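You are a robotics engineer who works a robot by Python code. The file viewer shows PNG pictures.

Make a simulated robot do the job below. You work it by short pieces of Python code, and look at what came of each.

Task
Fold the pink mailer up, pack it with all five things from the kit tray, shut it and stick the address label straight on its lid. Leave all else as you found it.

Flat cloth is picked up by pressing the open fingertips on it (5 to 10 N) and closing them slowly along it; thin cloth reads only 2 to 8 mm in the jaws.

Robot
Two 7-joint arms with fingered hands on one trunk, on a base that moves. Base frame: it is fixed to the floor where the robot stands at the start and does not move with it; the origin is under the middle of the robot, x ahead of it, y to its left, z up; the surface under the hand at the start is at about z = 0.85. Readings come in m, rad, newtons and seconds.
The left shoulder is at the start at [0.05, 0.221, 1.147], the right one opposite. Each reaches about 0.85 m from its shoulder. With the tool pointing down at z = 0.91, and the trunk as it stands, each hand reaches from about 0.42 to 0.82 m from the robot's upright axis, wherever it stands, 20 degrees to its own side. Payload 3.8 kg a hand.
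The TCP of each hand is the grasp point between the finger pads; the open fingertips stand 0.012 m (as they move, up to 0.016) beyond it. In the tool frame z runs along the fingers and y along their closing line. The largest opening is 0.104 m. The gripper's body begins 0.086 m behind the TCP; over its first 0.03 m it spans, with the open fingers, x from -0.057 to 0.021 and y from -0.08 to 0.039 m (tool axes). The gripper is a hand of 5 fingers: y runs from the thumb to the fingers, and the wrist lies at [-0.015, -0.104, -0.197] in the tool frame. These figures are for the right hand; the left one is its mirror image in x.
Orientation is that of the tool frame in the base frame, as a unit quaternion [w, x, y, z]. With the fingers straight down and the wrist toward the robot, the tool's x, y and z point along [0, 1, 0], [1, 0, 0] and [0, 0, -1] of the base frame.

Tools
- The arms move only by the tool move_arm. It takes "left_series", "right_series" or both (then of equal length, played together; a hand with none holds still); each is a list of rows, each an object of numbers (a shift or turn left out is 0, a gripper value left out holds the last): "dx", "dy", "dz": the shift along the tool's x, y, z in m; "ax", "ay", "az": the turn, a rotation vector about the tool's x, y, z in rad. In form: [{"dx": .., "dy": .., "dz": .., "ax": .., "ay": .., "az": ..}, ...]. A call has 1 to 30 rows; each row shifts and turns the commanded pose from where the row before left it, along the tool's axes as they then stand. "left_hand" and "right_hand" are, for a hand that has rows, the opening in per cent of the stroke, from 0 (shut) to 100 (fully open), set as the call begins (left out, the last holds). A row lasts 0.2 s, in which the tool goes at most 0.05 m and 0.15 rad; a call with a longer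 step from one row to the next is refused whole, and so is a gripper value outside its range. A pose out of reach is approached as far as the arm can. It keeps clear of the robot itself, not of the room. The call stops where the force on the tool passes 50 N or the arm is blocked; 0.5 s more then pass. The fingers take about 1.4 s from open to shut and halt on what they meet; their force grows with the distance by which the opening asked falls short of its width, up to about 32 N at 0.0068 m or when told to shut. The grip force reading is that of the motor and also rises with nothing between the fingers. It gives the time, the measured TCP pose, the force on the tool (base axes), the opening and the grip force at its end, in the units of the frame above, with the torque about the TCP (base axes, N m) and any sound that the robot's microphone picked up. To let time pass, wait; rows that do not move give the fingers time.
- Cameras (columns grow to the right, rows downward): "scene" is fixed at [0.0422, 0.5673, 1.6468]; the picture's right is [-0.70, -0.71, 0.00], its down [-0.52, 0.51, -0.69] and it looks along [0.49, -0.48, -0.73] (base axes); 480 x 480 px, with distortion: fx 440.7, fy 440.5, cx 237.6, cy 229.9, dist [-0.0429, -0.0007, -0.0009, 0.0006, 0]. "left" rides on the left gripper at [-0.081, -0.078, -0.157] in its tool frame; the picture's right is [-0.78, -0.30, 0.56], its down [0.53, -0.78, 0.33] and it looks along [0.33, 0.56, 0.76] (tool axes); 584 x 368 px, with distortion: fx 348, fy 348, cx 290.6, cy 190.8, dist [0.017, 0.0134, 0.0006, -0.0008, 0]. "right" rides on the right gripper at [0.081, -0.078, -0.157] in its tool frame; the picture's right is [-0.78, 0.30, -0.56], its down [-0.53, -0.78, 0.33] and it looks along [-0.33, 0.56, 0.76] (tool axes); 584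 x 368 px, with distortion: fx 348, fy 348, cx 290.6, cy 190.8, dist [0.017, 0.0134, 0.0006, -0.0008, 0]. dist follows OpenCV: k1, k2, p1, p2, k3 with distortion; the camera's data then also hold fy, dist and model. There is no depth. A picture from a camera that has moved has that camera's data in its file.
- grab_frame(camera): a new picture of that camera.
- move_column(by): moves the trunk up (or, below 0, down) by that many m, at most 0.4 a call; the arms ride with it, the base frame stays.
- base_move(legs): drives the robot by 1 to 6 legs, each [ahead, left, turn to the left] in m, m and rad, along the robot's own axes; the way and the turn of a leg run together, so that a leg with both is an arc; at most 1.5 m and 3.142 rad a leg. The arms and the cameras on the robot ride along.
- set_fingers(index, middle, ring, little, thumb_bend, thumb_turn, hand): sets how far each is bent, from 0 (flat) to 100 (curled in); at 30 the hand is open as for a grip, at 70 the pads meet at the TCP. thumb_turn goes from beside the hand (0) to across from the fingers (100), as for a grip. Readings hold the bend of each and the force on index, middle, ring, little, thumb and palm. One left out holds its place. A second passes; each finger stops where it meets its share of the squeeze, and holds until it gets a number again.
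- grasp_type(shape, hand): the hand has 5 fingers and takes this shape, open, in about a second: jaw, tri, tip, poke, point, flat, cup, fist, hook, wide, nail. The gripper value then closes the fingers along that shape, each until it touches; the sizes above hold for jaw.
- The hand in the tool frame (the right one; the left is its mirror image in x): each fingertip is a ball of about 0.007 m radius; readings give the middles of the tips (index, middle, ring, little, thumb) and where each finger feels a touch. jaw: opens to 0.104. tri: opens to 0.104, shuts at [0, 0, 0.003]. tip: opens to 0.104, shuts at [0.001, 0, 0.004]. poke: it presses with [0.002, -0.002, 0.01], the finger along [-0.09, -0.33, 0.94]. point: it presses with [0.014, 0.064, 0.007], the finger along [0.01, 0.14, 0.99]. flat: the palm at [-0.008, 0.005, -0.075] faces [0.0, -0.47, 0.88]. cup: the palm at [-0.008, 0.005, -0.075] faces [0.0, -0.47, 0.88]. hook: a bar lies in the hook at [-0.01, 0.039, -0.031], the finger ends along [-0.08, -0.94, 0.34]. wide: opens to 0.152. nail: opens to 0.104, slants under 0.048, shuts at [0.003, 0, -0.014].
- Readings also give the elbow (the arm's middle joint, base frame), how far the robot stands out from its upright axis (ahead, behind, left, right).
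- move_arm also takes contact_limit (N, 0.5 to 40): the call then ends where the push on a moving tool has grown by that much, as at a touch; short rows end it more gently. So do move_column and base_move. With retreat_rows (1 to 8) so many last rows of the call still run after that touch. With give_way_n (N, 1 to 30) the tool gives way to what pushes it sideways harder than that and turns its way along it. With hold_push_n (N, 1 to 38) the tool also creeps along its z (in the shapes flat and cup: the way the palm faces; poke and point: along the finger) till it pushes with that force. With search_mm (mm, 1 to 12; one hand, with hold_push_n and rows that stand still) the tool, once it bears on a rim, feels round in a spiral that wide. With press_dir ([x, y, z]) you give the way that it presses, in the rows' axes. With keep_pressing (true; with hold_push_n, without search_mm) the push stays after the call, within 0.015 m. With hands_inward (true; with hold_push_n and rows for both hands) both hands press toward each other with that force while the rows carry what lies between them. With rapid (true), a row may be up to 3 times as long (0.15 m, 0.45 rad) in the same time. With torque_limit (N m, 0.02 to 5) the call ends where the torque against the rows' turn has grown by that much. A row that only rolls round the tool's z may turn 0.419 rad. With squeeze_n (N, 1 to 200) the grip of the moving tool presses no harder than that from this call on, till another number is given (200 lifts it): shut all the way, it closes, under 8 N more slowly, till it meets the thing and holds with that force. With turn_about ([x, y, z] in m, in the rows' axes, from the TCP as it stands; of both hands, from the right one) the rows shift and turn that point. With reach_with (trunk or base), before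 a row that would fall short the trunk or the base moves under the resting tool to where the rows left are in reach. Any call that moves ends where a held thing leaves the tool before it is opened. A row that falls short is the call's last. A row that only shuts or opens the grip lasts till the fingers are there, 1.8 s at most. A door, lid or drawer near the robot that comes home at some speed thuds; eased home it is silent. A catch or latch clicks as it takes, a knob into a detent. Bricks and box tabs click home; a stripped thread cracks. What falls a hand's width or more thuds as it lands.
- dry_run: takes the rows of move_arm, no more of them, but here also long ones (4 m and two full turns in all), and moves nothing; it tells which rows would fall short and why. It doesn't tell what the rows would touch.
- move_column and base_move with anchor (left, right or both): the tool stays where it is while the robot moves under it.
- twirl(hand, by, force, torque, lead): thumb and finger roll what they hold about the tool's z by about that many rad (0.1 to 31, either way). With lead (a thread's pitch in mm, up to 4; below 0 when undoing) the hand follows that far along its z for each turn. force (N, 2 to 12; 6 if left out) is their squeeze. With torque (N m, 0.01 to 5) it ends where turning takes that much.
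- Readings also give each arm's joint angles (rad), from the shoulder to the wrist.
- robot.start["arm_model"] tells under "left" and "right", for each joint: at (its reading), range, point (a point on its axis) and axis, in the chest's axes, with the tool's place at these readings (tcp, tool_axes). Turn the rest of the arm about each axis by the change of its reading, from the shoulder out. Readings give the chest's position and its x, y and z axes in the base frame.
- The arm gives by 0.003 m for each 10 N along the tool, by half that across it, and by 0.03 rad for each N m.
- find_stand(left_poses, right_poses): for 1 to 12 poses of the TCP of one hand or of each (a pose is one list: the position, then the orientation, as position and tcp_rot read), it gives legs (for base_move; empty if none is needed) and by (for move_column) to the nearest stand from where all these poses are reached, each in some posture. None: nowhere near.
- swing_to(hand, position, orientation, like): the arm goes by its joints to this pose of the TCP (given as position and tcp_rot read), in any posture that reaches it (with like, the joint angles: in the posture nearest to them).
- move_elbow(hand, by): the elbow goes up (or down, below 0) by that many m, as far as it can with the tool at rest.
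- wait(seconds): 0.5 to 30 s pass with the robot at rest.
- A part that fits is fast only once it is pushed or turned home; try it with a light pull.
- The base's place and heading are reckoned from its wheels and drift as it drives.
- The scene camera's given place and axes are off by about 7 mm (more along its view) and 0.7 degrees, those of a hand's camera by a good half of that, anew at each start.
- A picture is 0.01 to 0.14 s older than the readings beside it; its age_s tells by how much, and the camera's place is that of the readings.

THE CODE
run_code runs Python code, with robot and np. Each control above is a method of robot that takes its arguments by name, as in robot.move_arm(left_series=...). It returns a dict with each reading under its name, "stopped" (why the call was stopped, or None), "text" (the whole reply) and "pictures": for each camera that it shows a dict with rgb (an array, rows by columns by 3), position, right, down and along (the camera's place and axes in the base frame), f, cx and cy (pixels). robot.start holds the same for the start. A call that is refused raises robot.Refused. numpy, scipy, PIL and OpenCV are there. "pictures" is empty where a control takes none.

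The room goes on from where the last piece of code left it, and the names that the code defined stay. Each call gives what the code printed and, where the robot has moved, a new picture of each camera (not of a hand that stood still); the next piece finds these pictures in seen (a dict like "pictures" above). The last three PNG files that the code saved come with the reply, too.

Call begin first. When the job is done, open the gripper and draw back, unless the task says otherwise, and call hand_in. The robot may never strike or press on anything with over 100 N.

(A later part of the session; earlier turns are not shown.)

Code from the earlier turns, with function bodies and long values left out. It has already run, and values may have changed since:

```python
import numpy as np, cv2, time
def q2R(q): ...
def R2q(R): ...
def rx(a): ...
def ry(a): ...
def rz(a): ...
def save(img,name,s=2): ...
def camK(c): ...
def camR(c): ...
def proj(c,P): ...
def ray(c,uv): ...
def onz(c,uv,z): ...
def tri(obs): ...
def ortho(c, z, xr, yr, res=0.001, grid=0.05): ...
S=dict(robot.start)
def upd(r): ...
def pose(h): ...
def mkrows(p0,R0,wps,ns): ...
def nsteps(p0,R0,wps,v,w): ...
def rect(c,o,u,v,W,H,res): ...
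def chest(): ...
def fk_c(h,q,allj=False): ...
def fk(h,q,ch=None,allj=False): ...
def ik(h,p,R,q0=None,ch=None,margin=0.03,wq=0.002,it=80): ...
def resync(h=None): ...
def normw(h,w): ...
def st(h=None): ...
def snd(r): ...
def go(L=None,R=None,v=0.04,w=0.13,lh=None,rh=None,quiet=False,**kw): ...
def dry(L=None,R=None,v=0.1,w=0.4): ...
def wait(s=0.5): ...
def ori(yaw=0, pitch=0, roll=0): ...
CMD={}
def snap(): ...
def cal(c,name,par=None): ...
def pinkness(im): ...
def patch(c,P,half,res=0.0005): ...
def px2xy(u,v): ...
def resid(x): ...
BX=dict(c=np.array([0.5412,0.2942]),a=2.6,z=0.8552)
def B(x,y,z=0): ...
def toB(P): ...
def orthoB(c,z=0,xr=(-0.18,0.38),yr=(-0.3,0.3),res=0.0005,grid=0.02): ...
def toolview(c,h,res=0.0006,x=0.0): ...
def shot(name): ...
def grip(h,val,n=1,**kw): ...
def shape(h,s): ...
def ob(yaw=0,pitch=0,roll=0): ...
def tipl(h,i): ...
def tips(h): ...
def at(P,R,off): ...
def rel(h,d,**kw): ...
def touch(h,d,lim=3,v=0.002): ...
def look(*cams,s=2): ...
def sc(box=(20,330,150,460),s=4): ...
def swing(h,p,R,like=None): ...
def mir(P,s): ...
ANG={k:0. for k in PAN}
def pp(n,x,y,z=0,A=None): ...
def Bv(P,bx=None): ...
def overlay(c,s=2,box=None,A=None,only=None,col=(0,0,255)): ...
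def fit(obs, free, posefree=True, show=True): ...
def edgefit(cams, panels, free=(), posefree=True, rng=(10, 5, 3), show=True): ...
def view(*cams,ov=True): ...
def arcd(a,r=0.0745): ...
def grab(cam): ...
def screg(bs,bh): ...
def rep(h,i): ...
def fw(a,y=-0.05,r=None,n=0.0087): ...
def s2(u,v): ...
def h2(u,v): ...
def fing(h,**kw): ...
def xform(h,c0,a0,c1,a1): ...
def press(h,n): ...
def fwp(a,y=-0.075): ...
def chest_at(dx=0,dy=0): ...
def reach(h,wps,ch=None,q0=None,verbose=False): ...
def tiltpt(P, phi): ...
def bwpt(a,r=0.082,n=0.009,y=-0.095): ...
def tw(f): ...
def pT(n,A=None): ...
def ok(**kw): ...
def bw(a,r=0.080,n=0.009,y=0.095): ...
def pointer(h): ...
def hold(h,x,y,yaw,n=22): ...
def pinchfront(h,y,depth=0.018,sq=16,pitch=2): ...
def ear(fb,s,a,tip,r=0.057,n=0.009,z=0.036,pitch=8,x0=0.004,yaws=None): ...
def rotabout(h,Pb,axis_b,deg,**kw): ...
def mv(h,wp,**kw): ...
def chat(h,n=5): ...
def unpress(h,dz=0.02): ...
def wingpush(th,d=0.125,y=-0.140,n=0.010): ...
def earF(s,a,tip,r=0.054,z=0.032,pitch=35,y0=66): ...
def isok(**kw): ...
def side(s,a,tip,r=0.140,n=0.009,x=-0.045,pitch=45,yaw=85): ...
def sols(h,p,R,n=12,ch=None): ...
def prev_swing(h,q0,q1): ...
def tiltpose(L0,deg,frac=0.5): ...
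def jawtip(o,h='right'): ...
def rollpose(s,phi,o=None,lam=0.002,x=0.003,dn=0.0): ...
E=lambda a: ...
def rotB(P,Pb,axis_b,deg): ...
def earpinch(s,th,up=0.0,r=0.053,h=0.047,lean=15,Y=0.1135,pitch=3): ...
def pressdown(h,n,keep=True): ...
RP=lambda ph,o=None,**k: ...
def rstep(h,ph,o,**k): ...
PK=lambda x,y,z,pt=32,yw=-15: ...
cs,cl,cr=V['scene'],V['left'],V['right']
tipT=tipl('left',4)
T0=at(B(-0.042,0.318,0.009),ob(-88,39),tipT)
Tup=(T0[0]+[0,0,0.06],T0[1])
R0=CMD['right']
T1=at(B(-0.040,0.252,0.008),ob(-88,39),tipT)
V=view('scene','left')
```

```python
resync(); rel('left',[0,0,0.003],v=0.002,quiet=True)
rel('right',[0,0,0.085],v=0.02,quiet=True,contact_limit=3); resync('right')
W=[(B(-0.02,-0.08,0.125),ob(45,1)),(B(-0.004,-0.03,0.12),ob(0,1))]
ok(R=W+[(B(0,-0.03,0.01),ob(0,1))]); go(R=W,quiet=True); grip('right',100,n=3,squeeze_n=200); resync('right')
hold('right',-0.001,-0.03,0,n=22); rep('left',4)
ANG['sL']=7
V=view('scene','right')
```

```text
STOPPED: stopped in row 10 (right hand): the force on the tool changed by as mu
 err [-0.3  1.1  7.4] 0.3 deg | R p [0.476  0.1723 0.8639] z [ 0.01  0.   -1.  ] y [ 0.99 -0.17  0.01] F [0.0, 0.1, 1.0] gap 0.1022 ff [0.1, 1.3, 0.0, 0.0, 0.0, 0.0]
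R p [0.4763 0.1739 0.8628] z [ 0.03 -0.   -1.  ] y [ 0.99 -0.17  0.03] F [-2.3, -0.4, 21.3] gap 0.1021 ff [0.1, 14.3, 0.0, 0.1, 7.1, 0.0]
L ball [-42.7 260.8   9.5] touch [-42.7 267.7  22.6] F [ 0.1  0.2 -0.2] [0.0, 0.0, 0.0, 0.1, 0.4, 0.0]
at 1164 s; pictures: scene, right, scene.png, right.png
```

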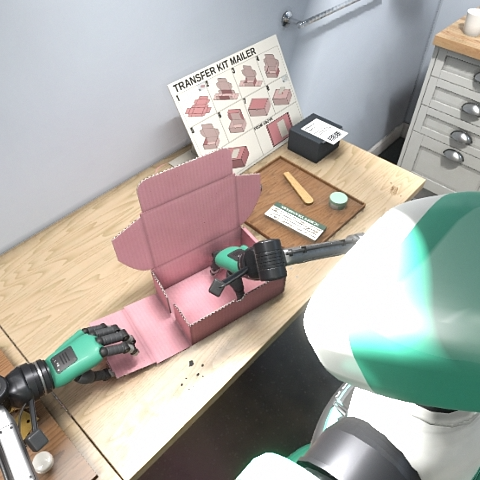

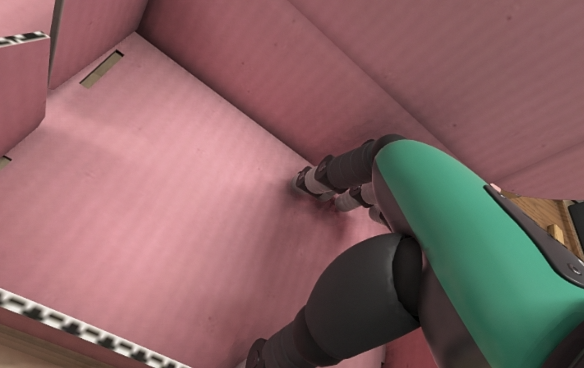

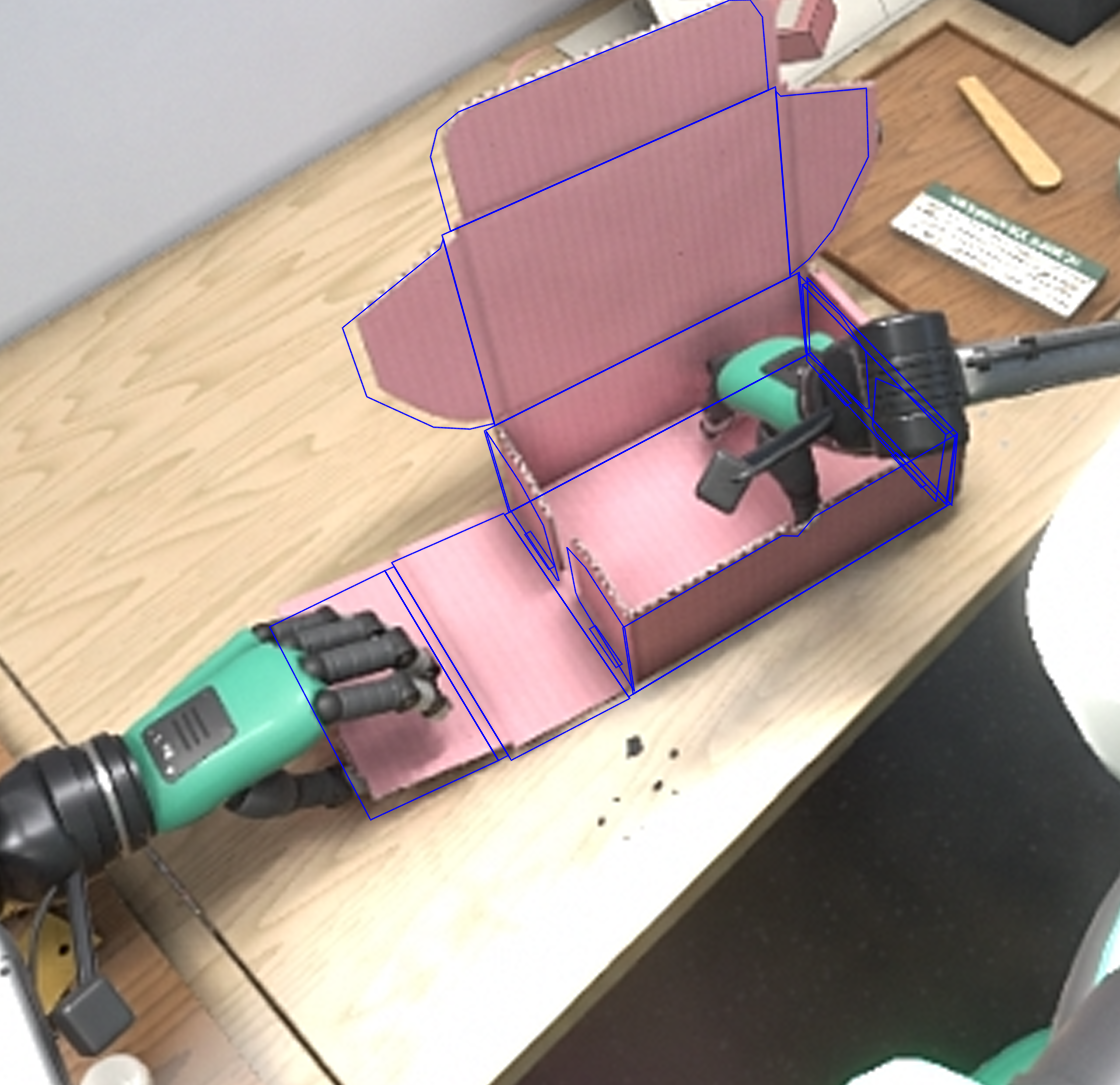

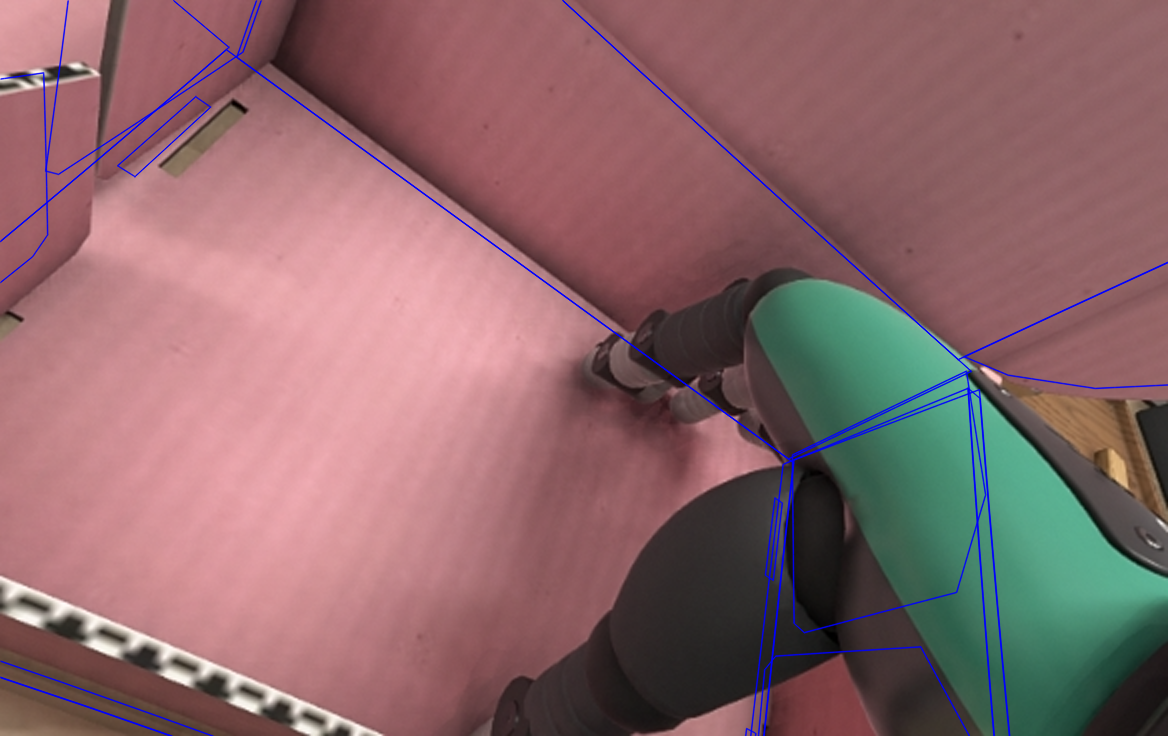

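```python
cs,cr=V['scene'],V['right']
fit([(cs,'iL',-.0705,.271,*s2(372,795)),(cs,'iL',.0705,.271,*s2(274,607)),(cs,'front',-.151,.114,*s2(628,613)),(cs,'wL',.270,.172,*s2(357,318)),(cs,'wR',.270,-.172,*s2(874,86)),
(cr,'base',.0405,.1115,*h2(203,139)),(cr,'base',.0762,.113,*h2(270,61)),(cr,'base',-.025,.1115,*h2(14,317))],['back','front','sL'])
resync('left'); rep('left',4)
E=lambda a: side(1,a,tipT,x=np.interp(a,[8,40],[-0.046,-0.012]),yaw=88,pitch=39,r=np.interp(a,[8,25],[0.146,0.138]))
ok(L=[E(a) for a in (10,20,40,60,80)])
prev=8
for a in (25,50,70,82):
    r=go(L=[E(b) for b in np.linspace(prev,a,4)[1:]],v=0.008,quiet=True,contact_limit=4); prev=a
    wait(0.5); print(a,end=' '); rep('left',4)
    if r['stopped']: break
ANG.update(sL=prev-8,iL=8,tL=8)
V=view('scene','left')
```

```text
BX {'c': array([0.4874, 0.1936]), 'a': np.float64(-9.613532876088962), 'z': 0.8525} {'back': np.float64(84.7), 'front': np.float64(88.9), 'sL': np.float64(10.2)} res [1.  0.5 0.4 1.9 0.7 1.2 1.3 0.4]
L ball [-48.4 266.9   9.5] touch [-48.4 273.8  22.6] F [ 0.1  0.2 -0.2] [0.0, 0.0, 0.0, 0.1, 0.4, 0.0]
25 L ball [-27.  247.2  48.2] touch [-26.7 259.   65.5] F [-0.8  0.9 -0.2] [0.0, 0.0, 0.0, 0.0, 0.7, 0.0]
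50 L ball [ -9.7 214.7  98.4] touch [ -9.3 208.4 102.4] F [-0.   0.2 -0.6] [0.1, 0.0, 0.0, 0.0, 0.9, 0.0]
70 L ball [-10.2 171.9 125.5] touch [ -9.6 165.8 127.7] F [-0.7  0.9 -0.3] [0.1, 0.0, 0.0, 0.0, 0.8, 0.0]
82 L ball [-11.5 145.7 134.1] touch [-11.  138.3 135.7] F [0.5 1.3 0.2] [0.1, 0.0, 0.1, 0.0, 0.6, 0.0]
at 1178 s; pictures: scene, right, left, scene.png, left.png
```

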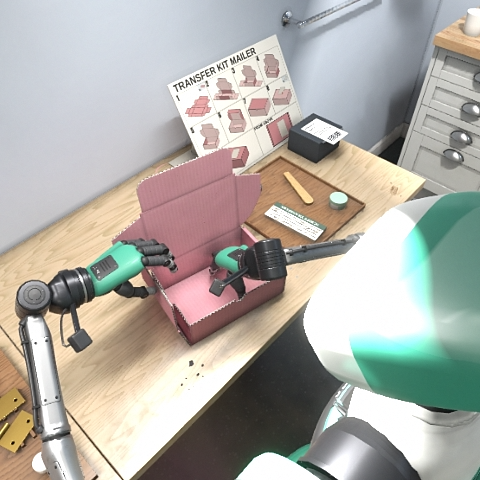

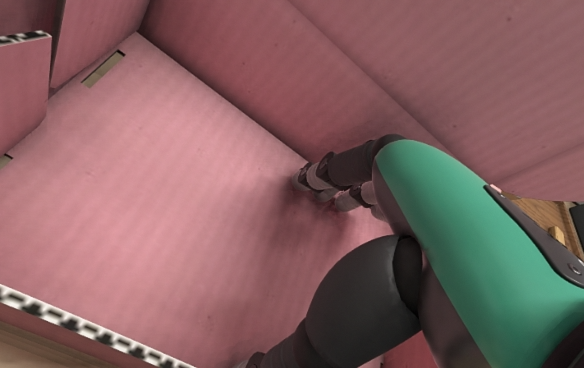

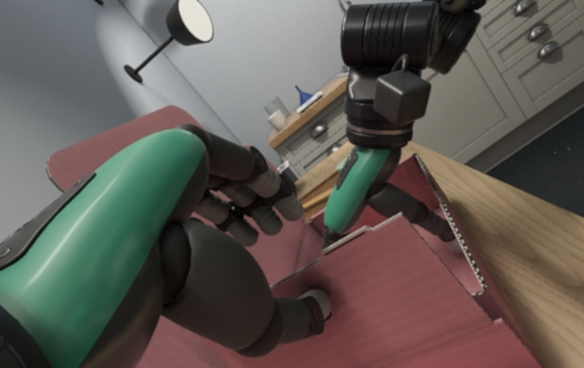

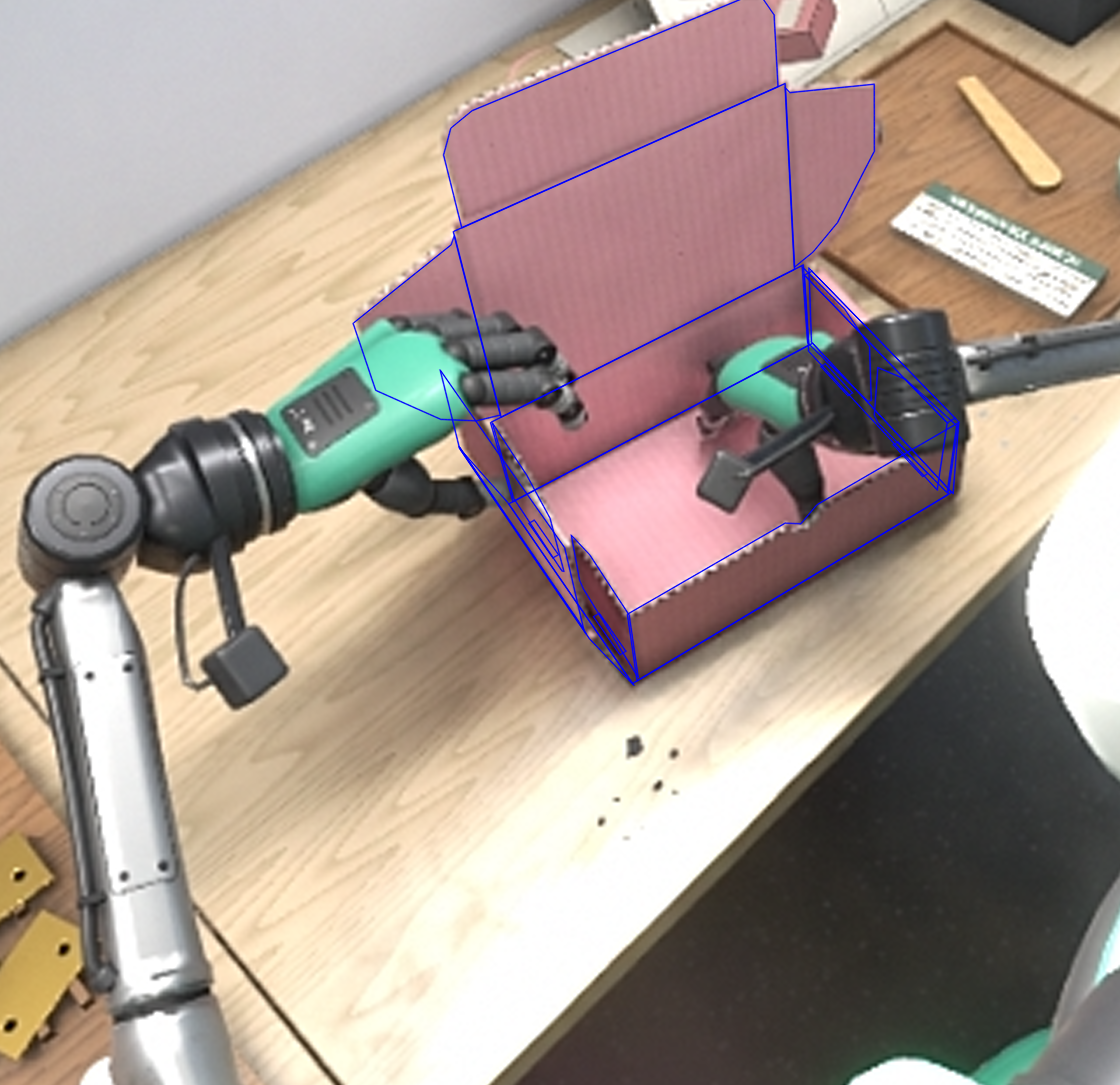

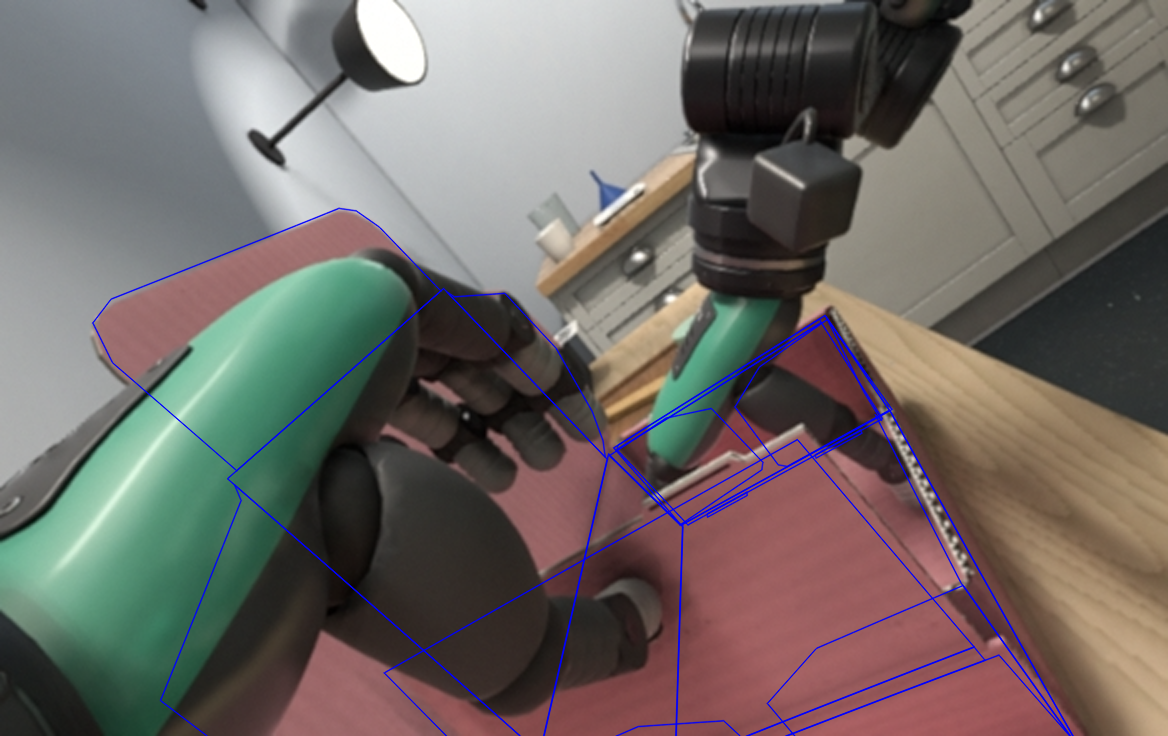

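```python
p,R=CMD['left']
go(L=[(p+rz(BX['a'])@[0,0.04,-0.004],R),(p+rz(BX['a'])@[0,0.10,-0.005],R),(p+rz(BX['a'])@[0,0.165,-0.015],R)],v=0.015,quiet=True)
grip('left',70,n=3,squeeze_n=15); resync('left')
RP=lambda ph,o=None,**k: rollpose(1,ph,o=o,x=-0.004,**k)
E=lambda a: side(1,a,jawtip(0.7,'left'),x=-0.004,yaw=90,pitch=42,r=0.137,n=0.0085)
P0=E(50); Pout=(P0[0]+rz(BX['a'])@[0,0.04,0.003],P0[1])
ok(L=[Pout,P0,E(65),E(85)]+[RP(ph)[0] for ph in (0,45,90,120,150,180)])
go(L=[Pout],v=0.02,quiet=True); resync('left')
r=go(L=[P0,E(60),E(70),E(80),E(88)],v=0.008,quiet=True,contact_limit=4); wait(0.5); rep('left',1)
for ph in (15,35,52,66,78):
    r=go(L=[RP(ph-8)[0],RP(ph)[0]],v=0.006,quiet=True,contact_limit=3); wait(0.5); print(ph,end=' '); rep('left',0)
    if r['stopped']: break
ANG.update(sL=91,tL=ph/2,iL=ph/2)
V=view('scene','left','right')
```

```text
L ball [  3.8 128.1 136.6] touch None F [-0.   0.7 -0.2] [0.6, 0.0, 0.0, 0.1, 0.1, 0.0]
15 L ball [-13.6 105.6 139.5] touch [-17.   99.  136.2] F [-0.3  1.  -0.3] [0.9, 0.1, 0.1, 0.1, 0.0, 0.0]
35 L ball [-12.7  86.1 133.6] touch [-16.7  79.7 130.3] F [-0.1  1.7  0.3] [1.7, 0.0, 0.0, 0.0, 0.0, 0.0]
52 L ball [-14.8  71.1 124.5] touch None F [0.6 1.3 1.3] [0.0, 2.0, 0.0, 0.1, 0.0, 0.0]
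66 L ball [-14.   62.6 112.8] touch None F [-0.7  0.7  1.1] [0.0, 1.5, 0.0, 0.1, 0.1, 0.0]
78 L ball [-13.9  55.1 100.4] touch None F [0.5 0.2 1.2] [0.0, 1.3, 0.1, 0.0, 0.1, 0.0]
at 1205 s; pictures: scene, left, scene.png, left.png, right.png
```

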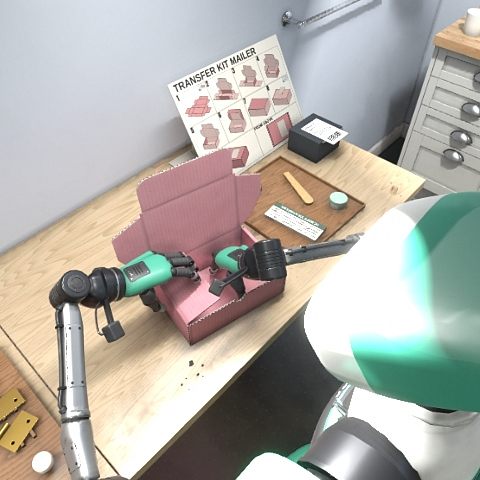

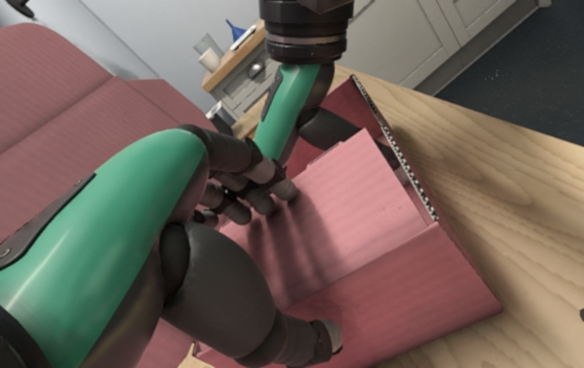

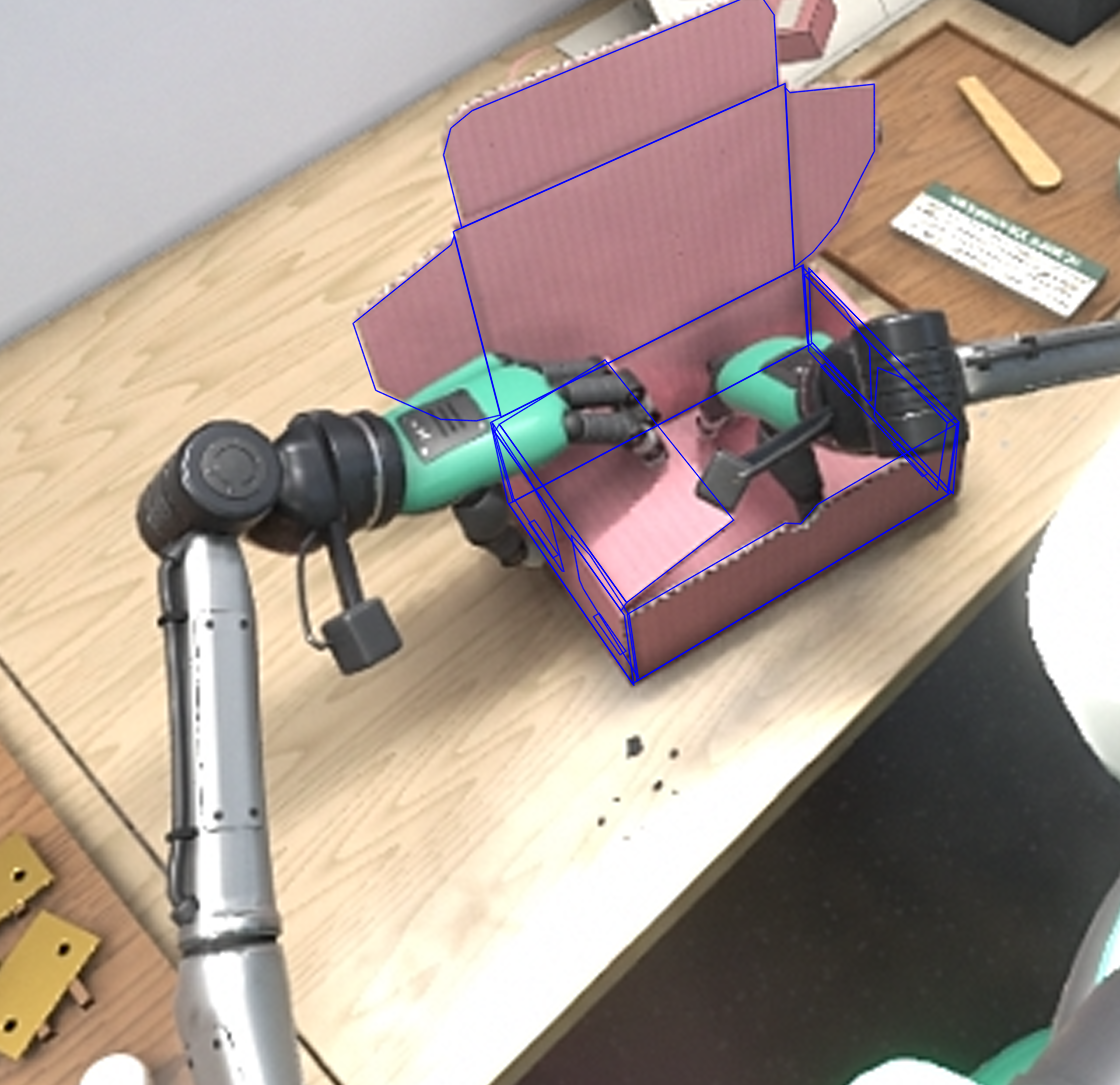

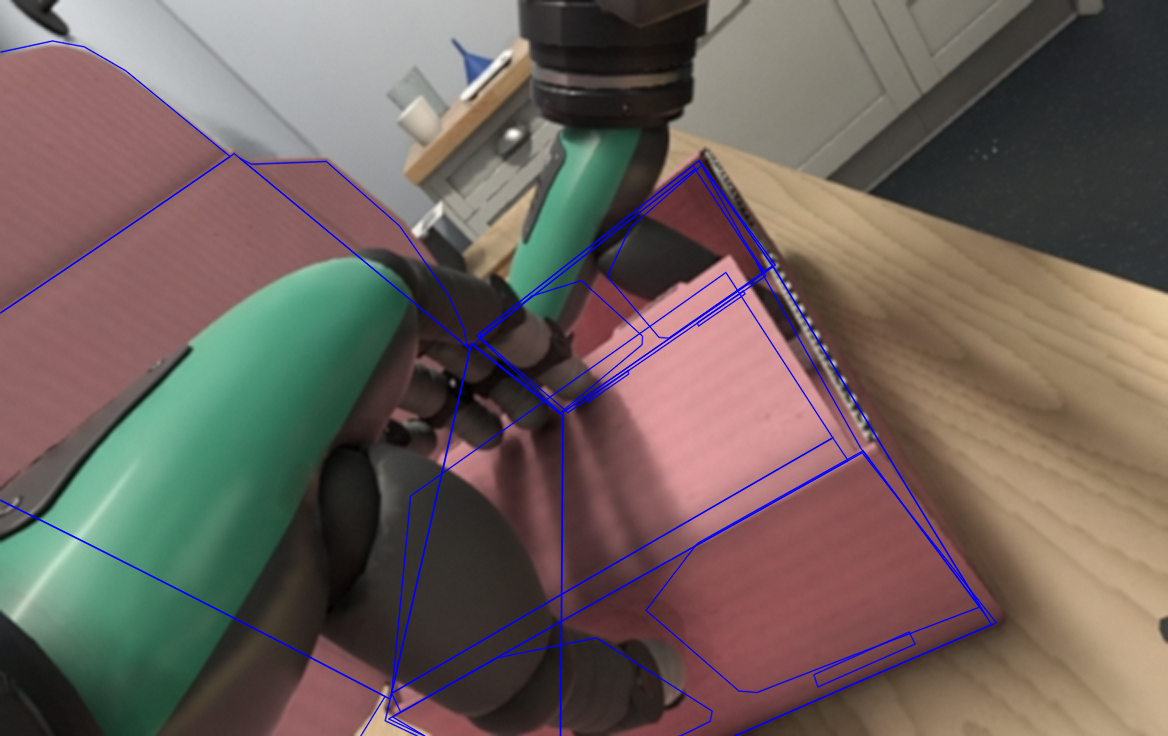

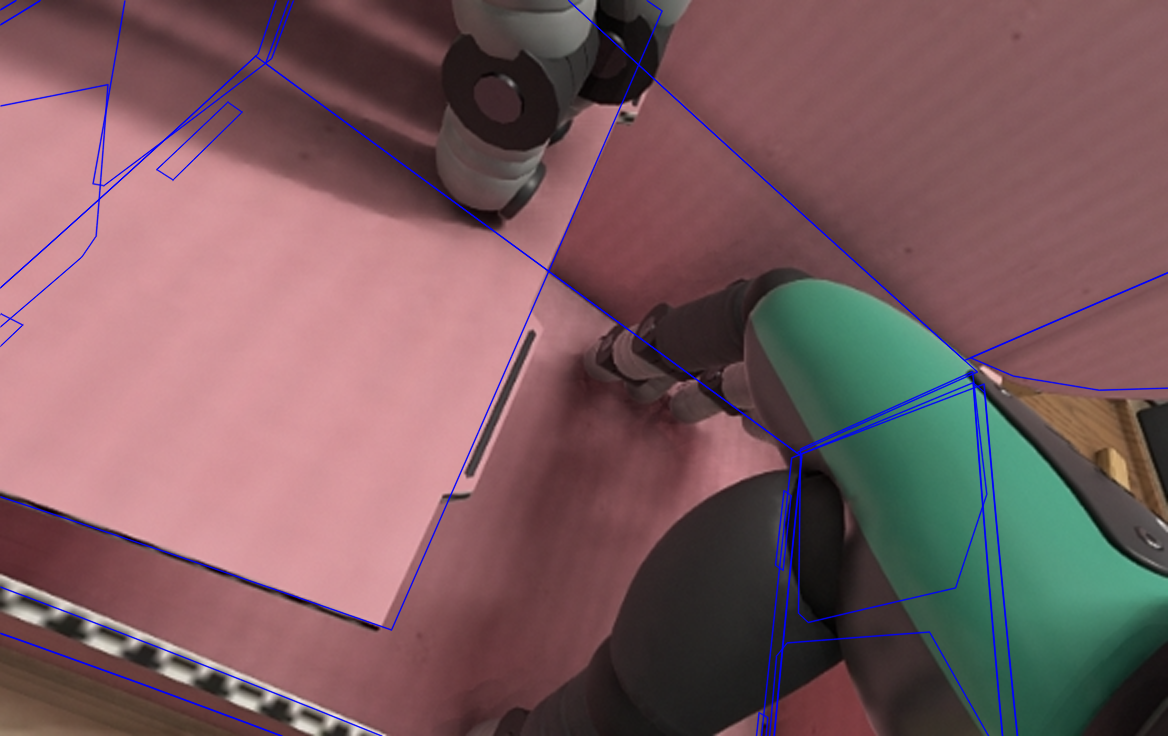

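```python
for ph,o in ((83,0.655),(90,0.615),(100,0.58),(110,0.545),(120,0.51),(128,0.47),(136,0.425),(144,0.375),(151,0.325),(158,0.275),(164,0.225),(169,0.185),(174,0.14)):
    rstep('left',ph,o,lam=0.001)
    if np.linalg.norm(S['left_mean force'])>9: print('high force'); break
ANG.update(sL=91,tL=ph/2,iL=ph/2)
V=view('scene','left','right',ov=False)
```

```text
83 o 0.66 F [ 0.  -0.2  1.2] [0.0, 1.5, 0.1, 0.0, 0.0, 0.0] mid [ 4.5 54.4 96.6] th [ -5.1 131.4  62.2] gap 0.0686
90 o 0.61 F [-0.2  0.8  1.1] [0.0, 1.2, 0.1, 0.1, 0.0, 0.0] mid [ 6.1 51.7 87.9] th [ -5.2 126.8  57.9] gap 0.0648
100 o 0.58 F [-0.1  2.7  3. ] [0.2, 1.0, 0.0, 0.0, 1.7, 0.1] mid [ 5.1 55.4 79.5] th [ -5.8 123.5  58.2] gap 0.0547
110 o 0.55 F [0.1 0.8 1.5] [0.0, 1.5, 0.0, 0.1, 0.5, 0.0] mid [ 4.4 55.2 68.1] th [ -6.9 125.8  51. ] gap 0.0565
120 o 0.51 F [-0.2  2.2  3.8] [0.3, 1.3, 0.0, 0.1, 1.7, 0.0] mid [ 5.6 59.2 59.2] th [ -6.4 124.4  49.2] gap 0.0501
128 o 0.47 F [0.  1.7 3.1] [0.6, 1.0, 0.0, 0.0, 1.5, 0.0] mid [ 4.5 60.3 52.4] th [ -7.7 124.   45. ] gap 0.0483
136 o 0.42 F [-0.1  2.3  3.3] [1.0, 0.6, 0.0, 0.0, 2.8, 0.0] mid [ 4.7 67.9 48.7] th [ -6.1 124.4  42.6] gap 0.0419
144 o 0.38 F [0.  2.  3.9] [1.2, 0.5, 0.1, 0.1, 1.7, 0.0] mid [ 2.9 71.7 41.4] th [ -6.7 124.6  38.2] gap 0.0384
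151 o 0.33 F [-0.3  2.9  4.3] [1.0, 0.5, 0.0, 0.1, 1.9, 0.0] mid [ 2.5 76.6 38.6] th [ -7.4 125.1  36.8] gap 0.0336
158 o 0.28 F [-0.8  2.2  3.7] [0.9, 0.4, 0.1, 0.0, 1.5, 0.1] mid [ 3.9 82.  34. ] th [ -8.4 124.4  32.3] gap 0.0275
164 o 0.23 F [0.1 2.6 2.6] [4.0, 2.4, 0.2, 0.0, 8.8, 0.0] mid [ 4.2 89.6 30.3] th [ -6.8 125.   30.4] gap 0.0246
169 o 0.18 F [1.  1.3 5.3] [5.9, 2.8, 1.4, 0.1, 10.6, 0.0] mid [ 3.9 89.6 30.4] th [ -7.1 125.   30.9] gap 0.0212
 err [-1.  -2.9  3.7] 0.5 deg | L p [0.499  0.3008 0.8861] z [-0.   -0.02 -1.  ] y [-0.17 -0.99  0.02] F [1.7, -1.8, 5.8] gap 0.0208 ff [8.0, 4.0, 2.2, 0.0, 12.8, 0.1]
174 o 0.14 F [ 1.  -0.6  6.3] [8.0, 4.1, 2.2, 0.0, 12.9, 0.0] mid [ 3.6 90.3 30.7] th [ -6.5 123.9  30.8] gap 0.0205
at 1229 s; pictures: scene, left, scene.png, left.png, right.png
```

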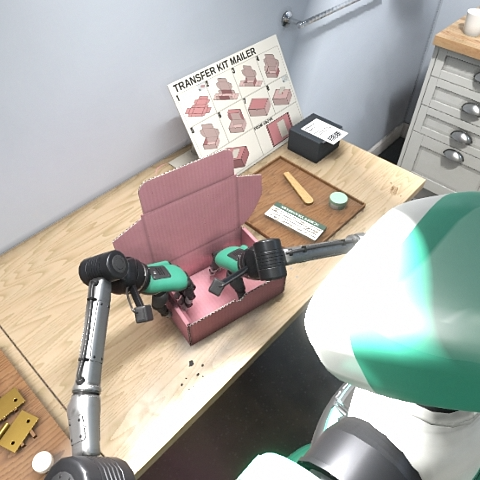

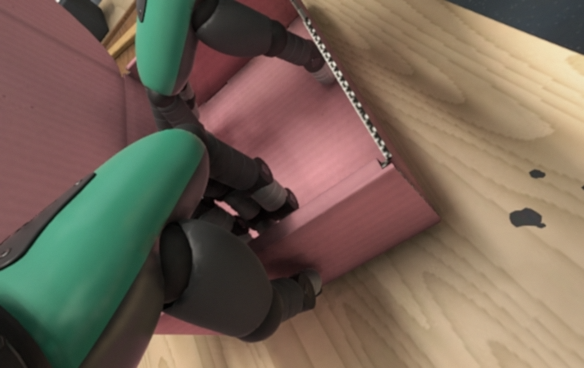

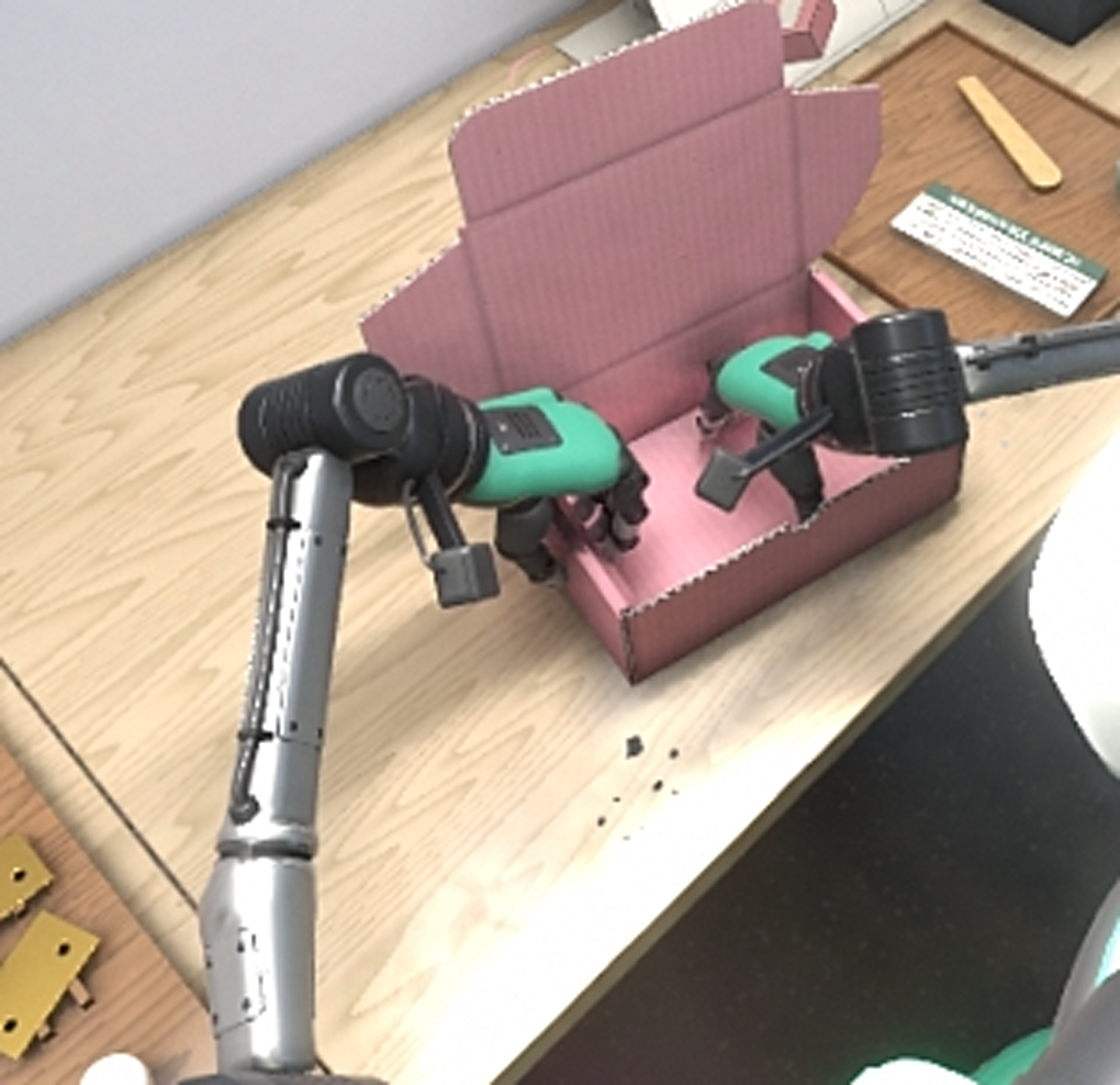

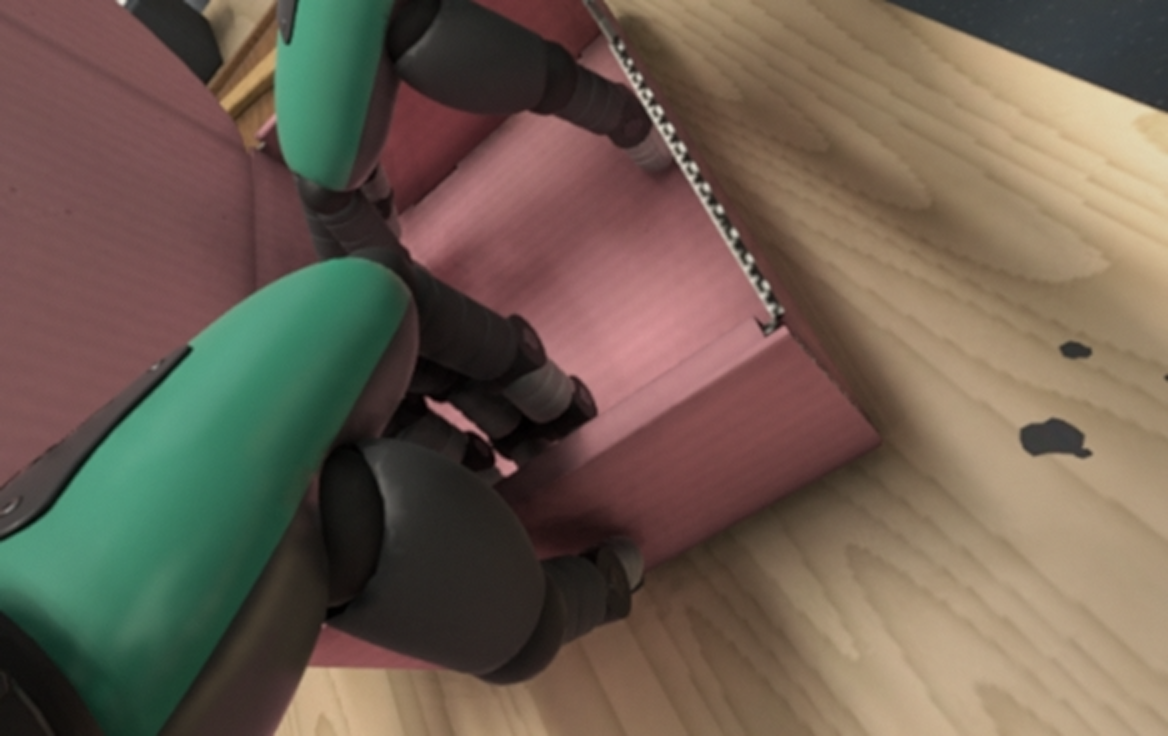

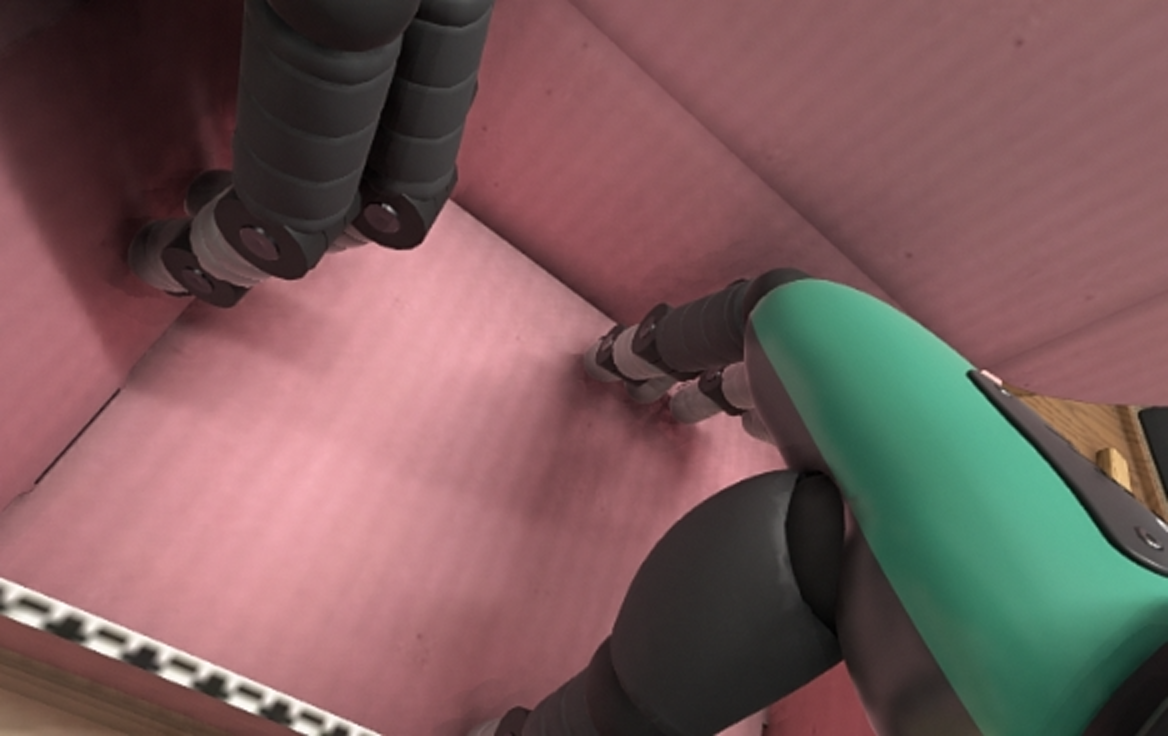

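```python
import inspect
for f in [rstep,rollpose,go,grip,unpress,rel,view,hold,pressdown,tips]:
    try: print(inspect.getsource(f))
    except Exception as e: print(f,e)
st('left');st('right')
print(tips('left'))
view('scene','left','right')
```

```text
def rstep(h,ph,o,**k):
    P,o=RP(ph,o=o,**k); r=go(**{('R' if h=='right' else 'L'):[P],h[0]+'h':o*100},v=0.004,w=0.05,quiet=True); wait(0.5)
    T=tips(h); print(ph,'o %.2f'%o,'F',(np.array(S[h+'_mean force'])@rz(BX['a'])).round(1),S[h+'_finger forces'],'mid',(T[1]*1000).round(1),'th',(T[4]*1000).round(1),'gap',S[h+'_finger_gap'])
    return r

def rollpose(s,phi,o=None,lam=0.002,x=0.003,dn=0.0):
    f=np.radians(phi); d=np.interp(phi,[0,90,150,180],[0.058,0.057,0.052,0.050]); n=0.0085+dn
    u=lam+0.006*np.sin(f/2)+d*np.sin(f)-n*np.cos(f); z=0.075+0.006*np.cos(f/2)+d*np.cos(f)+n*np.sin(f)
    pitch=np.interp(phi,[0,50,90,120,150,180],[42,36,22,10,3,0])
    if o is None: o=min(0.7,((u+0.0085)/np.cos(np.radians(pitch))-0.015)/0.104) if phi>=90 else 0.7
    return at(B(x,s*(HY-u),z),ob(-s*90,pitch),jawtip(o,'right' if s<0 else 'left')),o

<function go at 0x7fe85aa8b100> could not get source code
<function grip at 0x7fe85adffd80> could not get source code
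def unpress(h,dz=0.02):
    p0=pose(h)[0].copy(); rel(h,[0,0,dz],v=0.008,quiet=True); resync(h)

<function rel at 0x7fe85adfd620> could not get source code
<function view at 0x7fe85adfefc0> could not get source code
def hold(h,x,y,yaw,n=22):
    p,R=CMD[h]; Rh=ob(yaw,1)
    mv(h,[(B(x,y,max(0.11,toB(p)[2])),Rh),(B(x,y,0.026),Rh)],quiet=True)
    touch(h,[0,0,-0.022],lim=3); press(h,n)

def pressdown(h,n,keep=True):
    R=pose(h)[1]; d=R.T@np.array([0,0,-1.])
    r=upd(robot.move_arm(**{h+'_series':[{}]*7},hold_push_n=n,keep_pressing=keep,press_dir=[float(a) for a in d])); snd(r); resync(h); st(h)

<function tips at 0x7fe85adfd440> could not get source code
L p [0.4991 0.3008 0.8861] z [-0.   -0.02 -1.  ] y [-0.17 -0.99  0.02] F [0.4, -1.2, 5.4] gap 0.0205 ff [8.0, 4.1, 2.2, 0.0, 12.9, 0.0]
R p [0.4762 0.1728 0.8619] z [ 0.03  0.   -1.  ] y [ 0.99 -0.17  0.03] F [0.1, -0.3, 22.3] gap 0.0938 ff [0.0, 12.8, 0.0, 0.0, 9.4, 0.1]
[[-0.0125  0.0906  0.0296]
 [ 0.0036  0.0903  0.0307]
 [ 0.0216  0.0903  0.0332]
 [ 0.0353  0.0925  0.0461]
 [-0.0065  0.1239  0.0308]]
at 1233 s; pictures: scene.png, left.png, right.png
```

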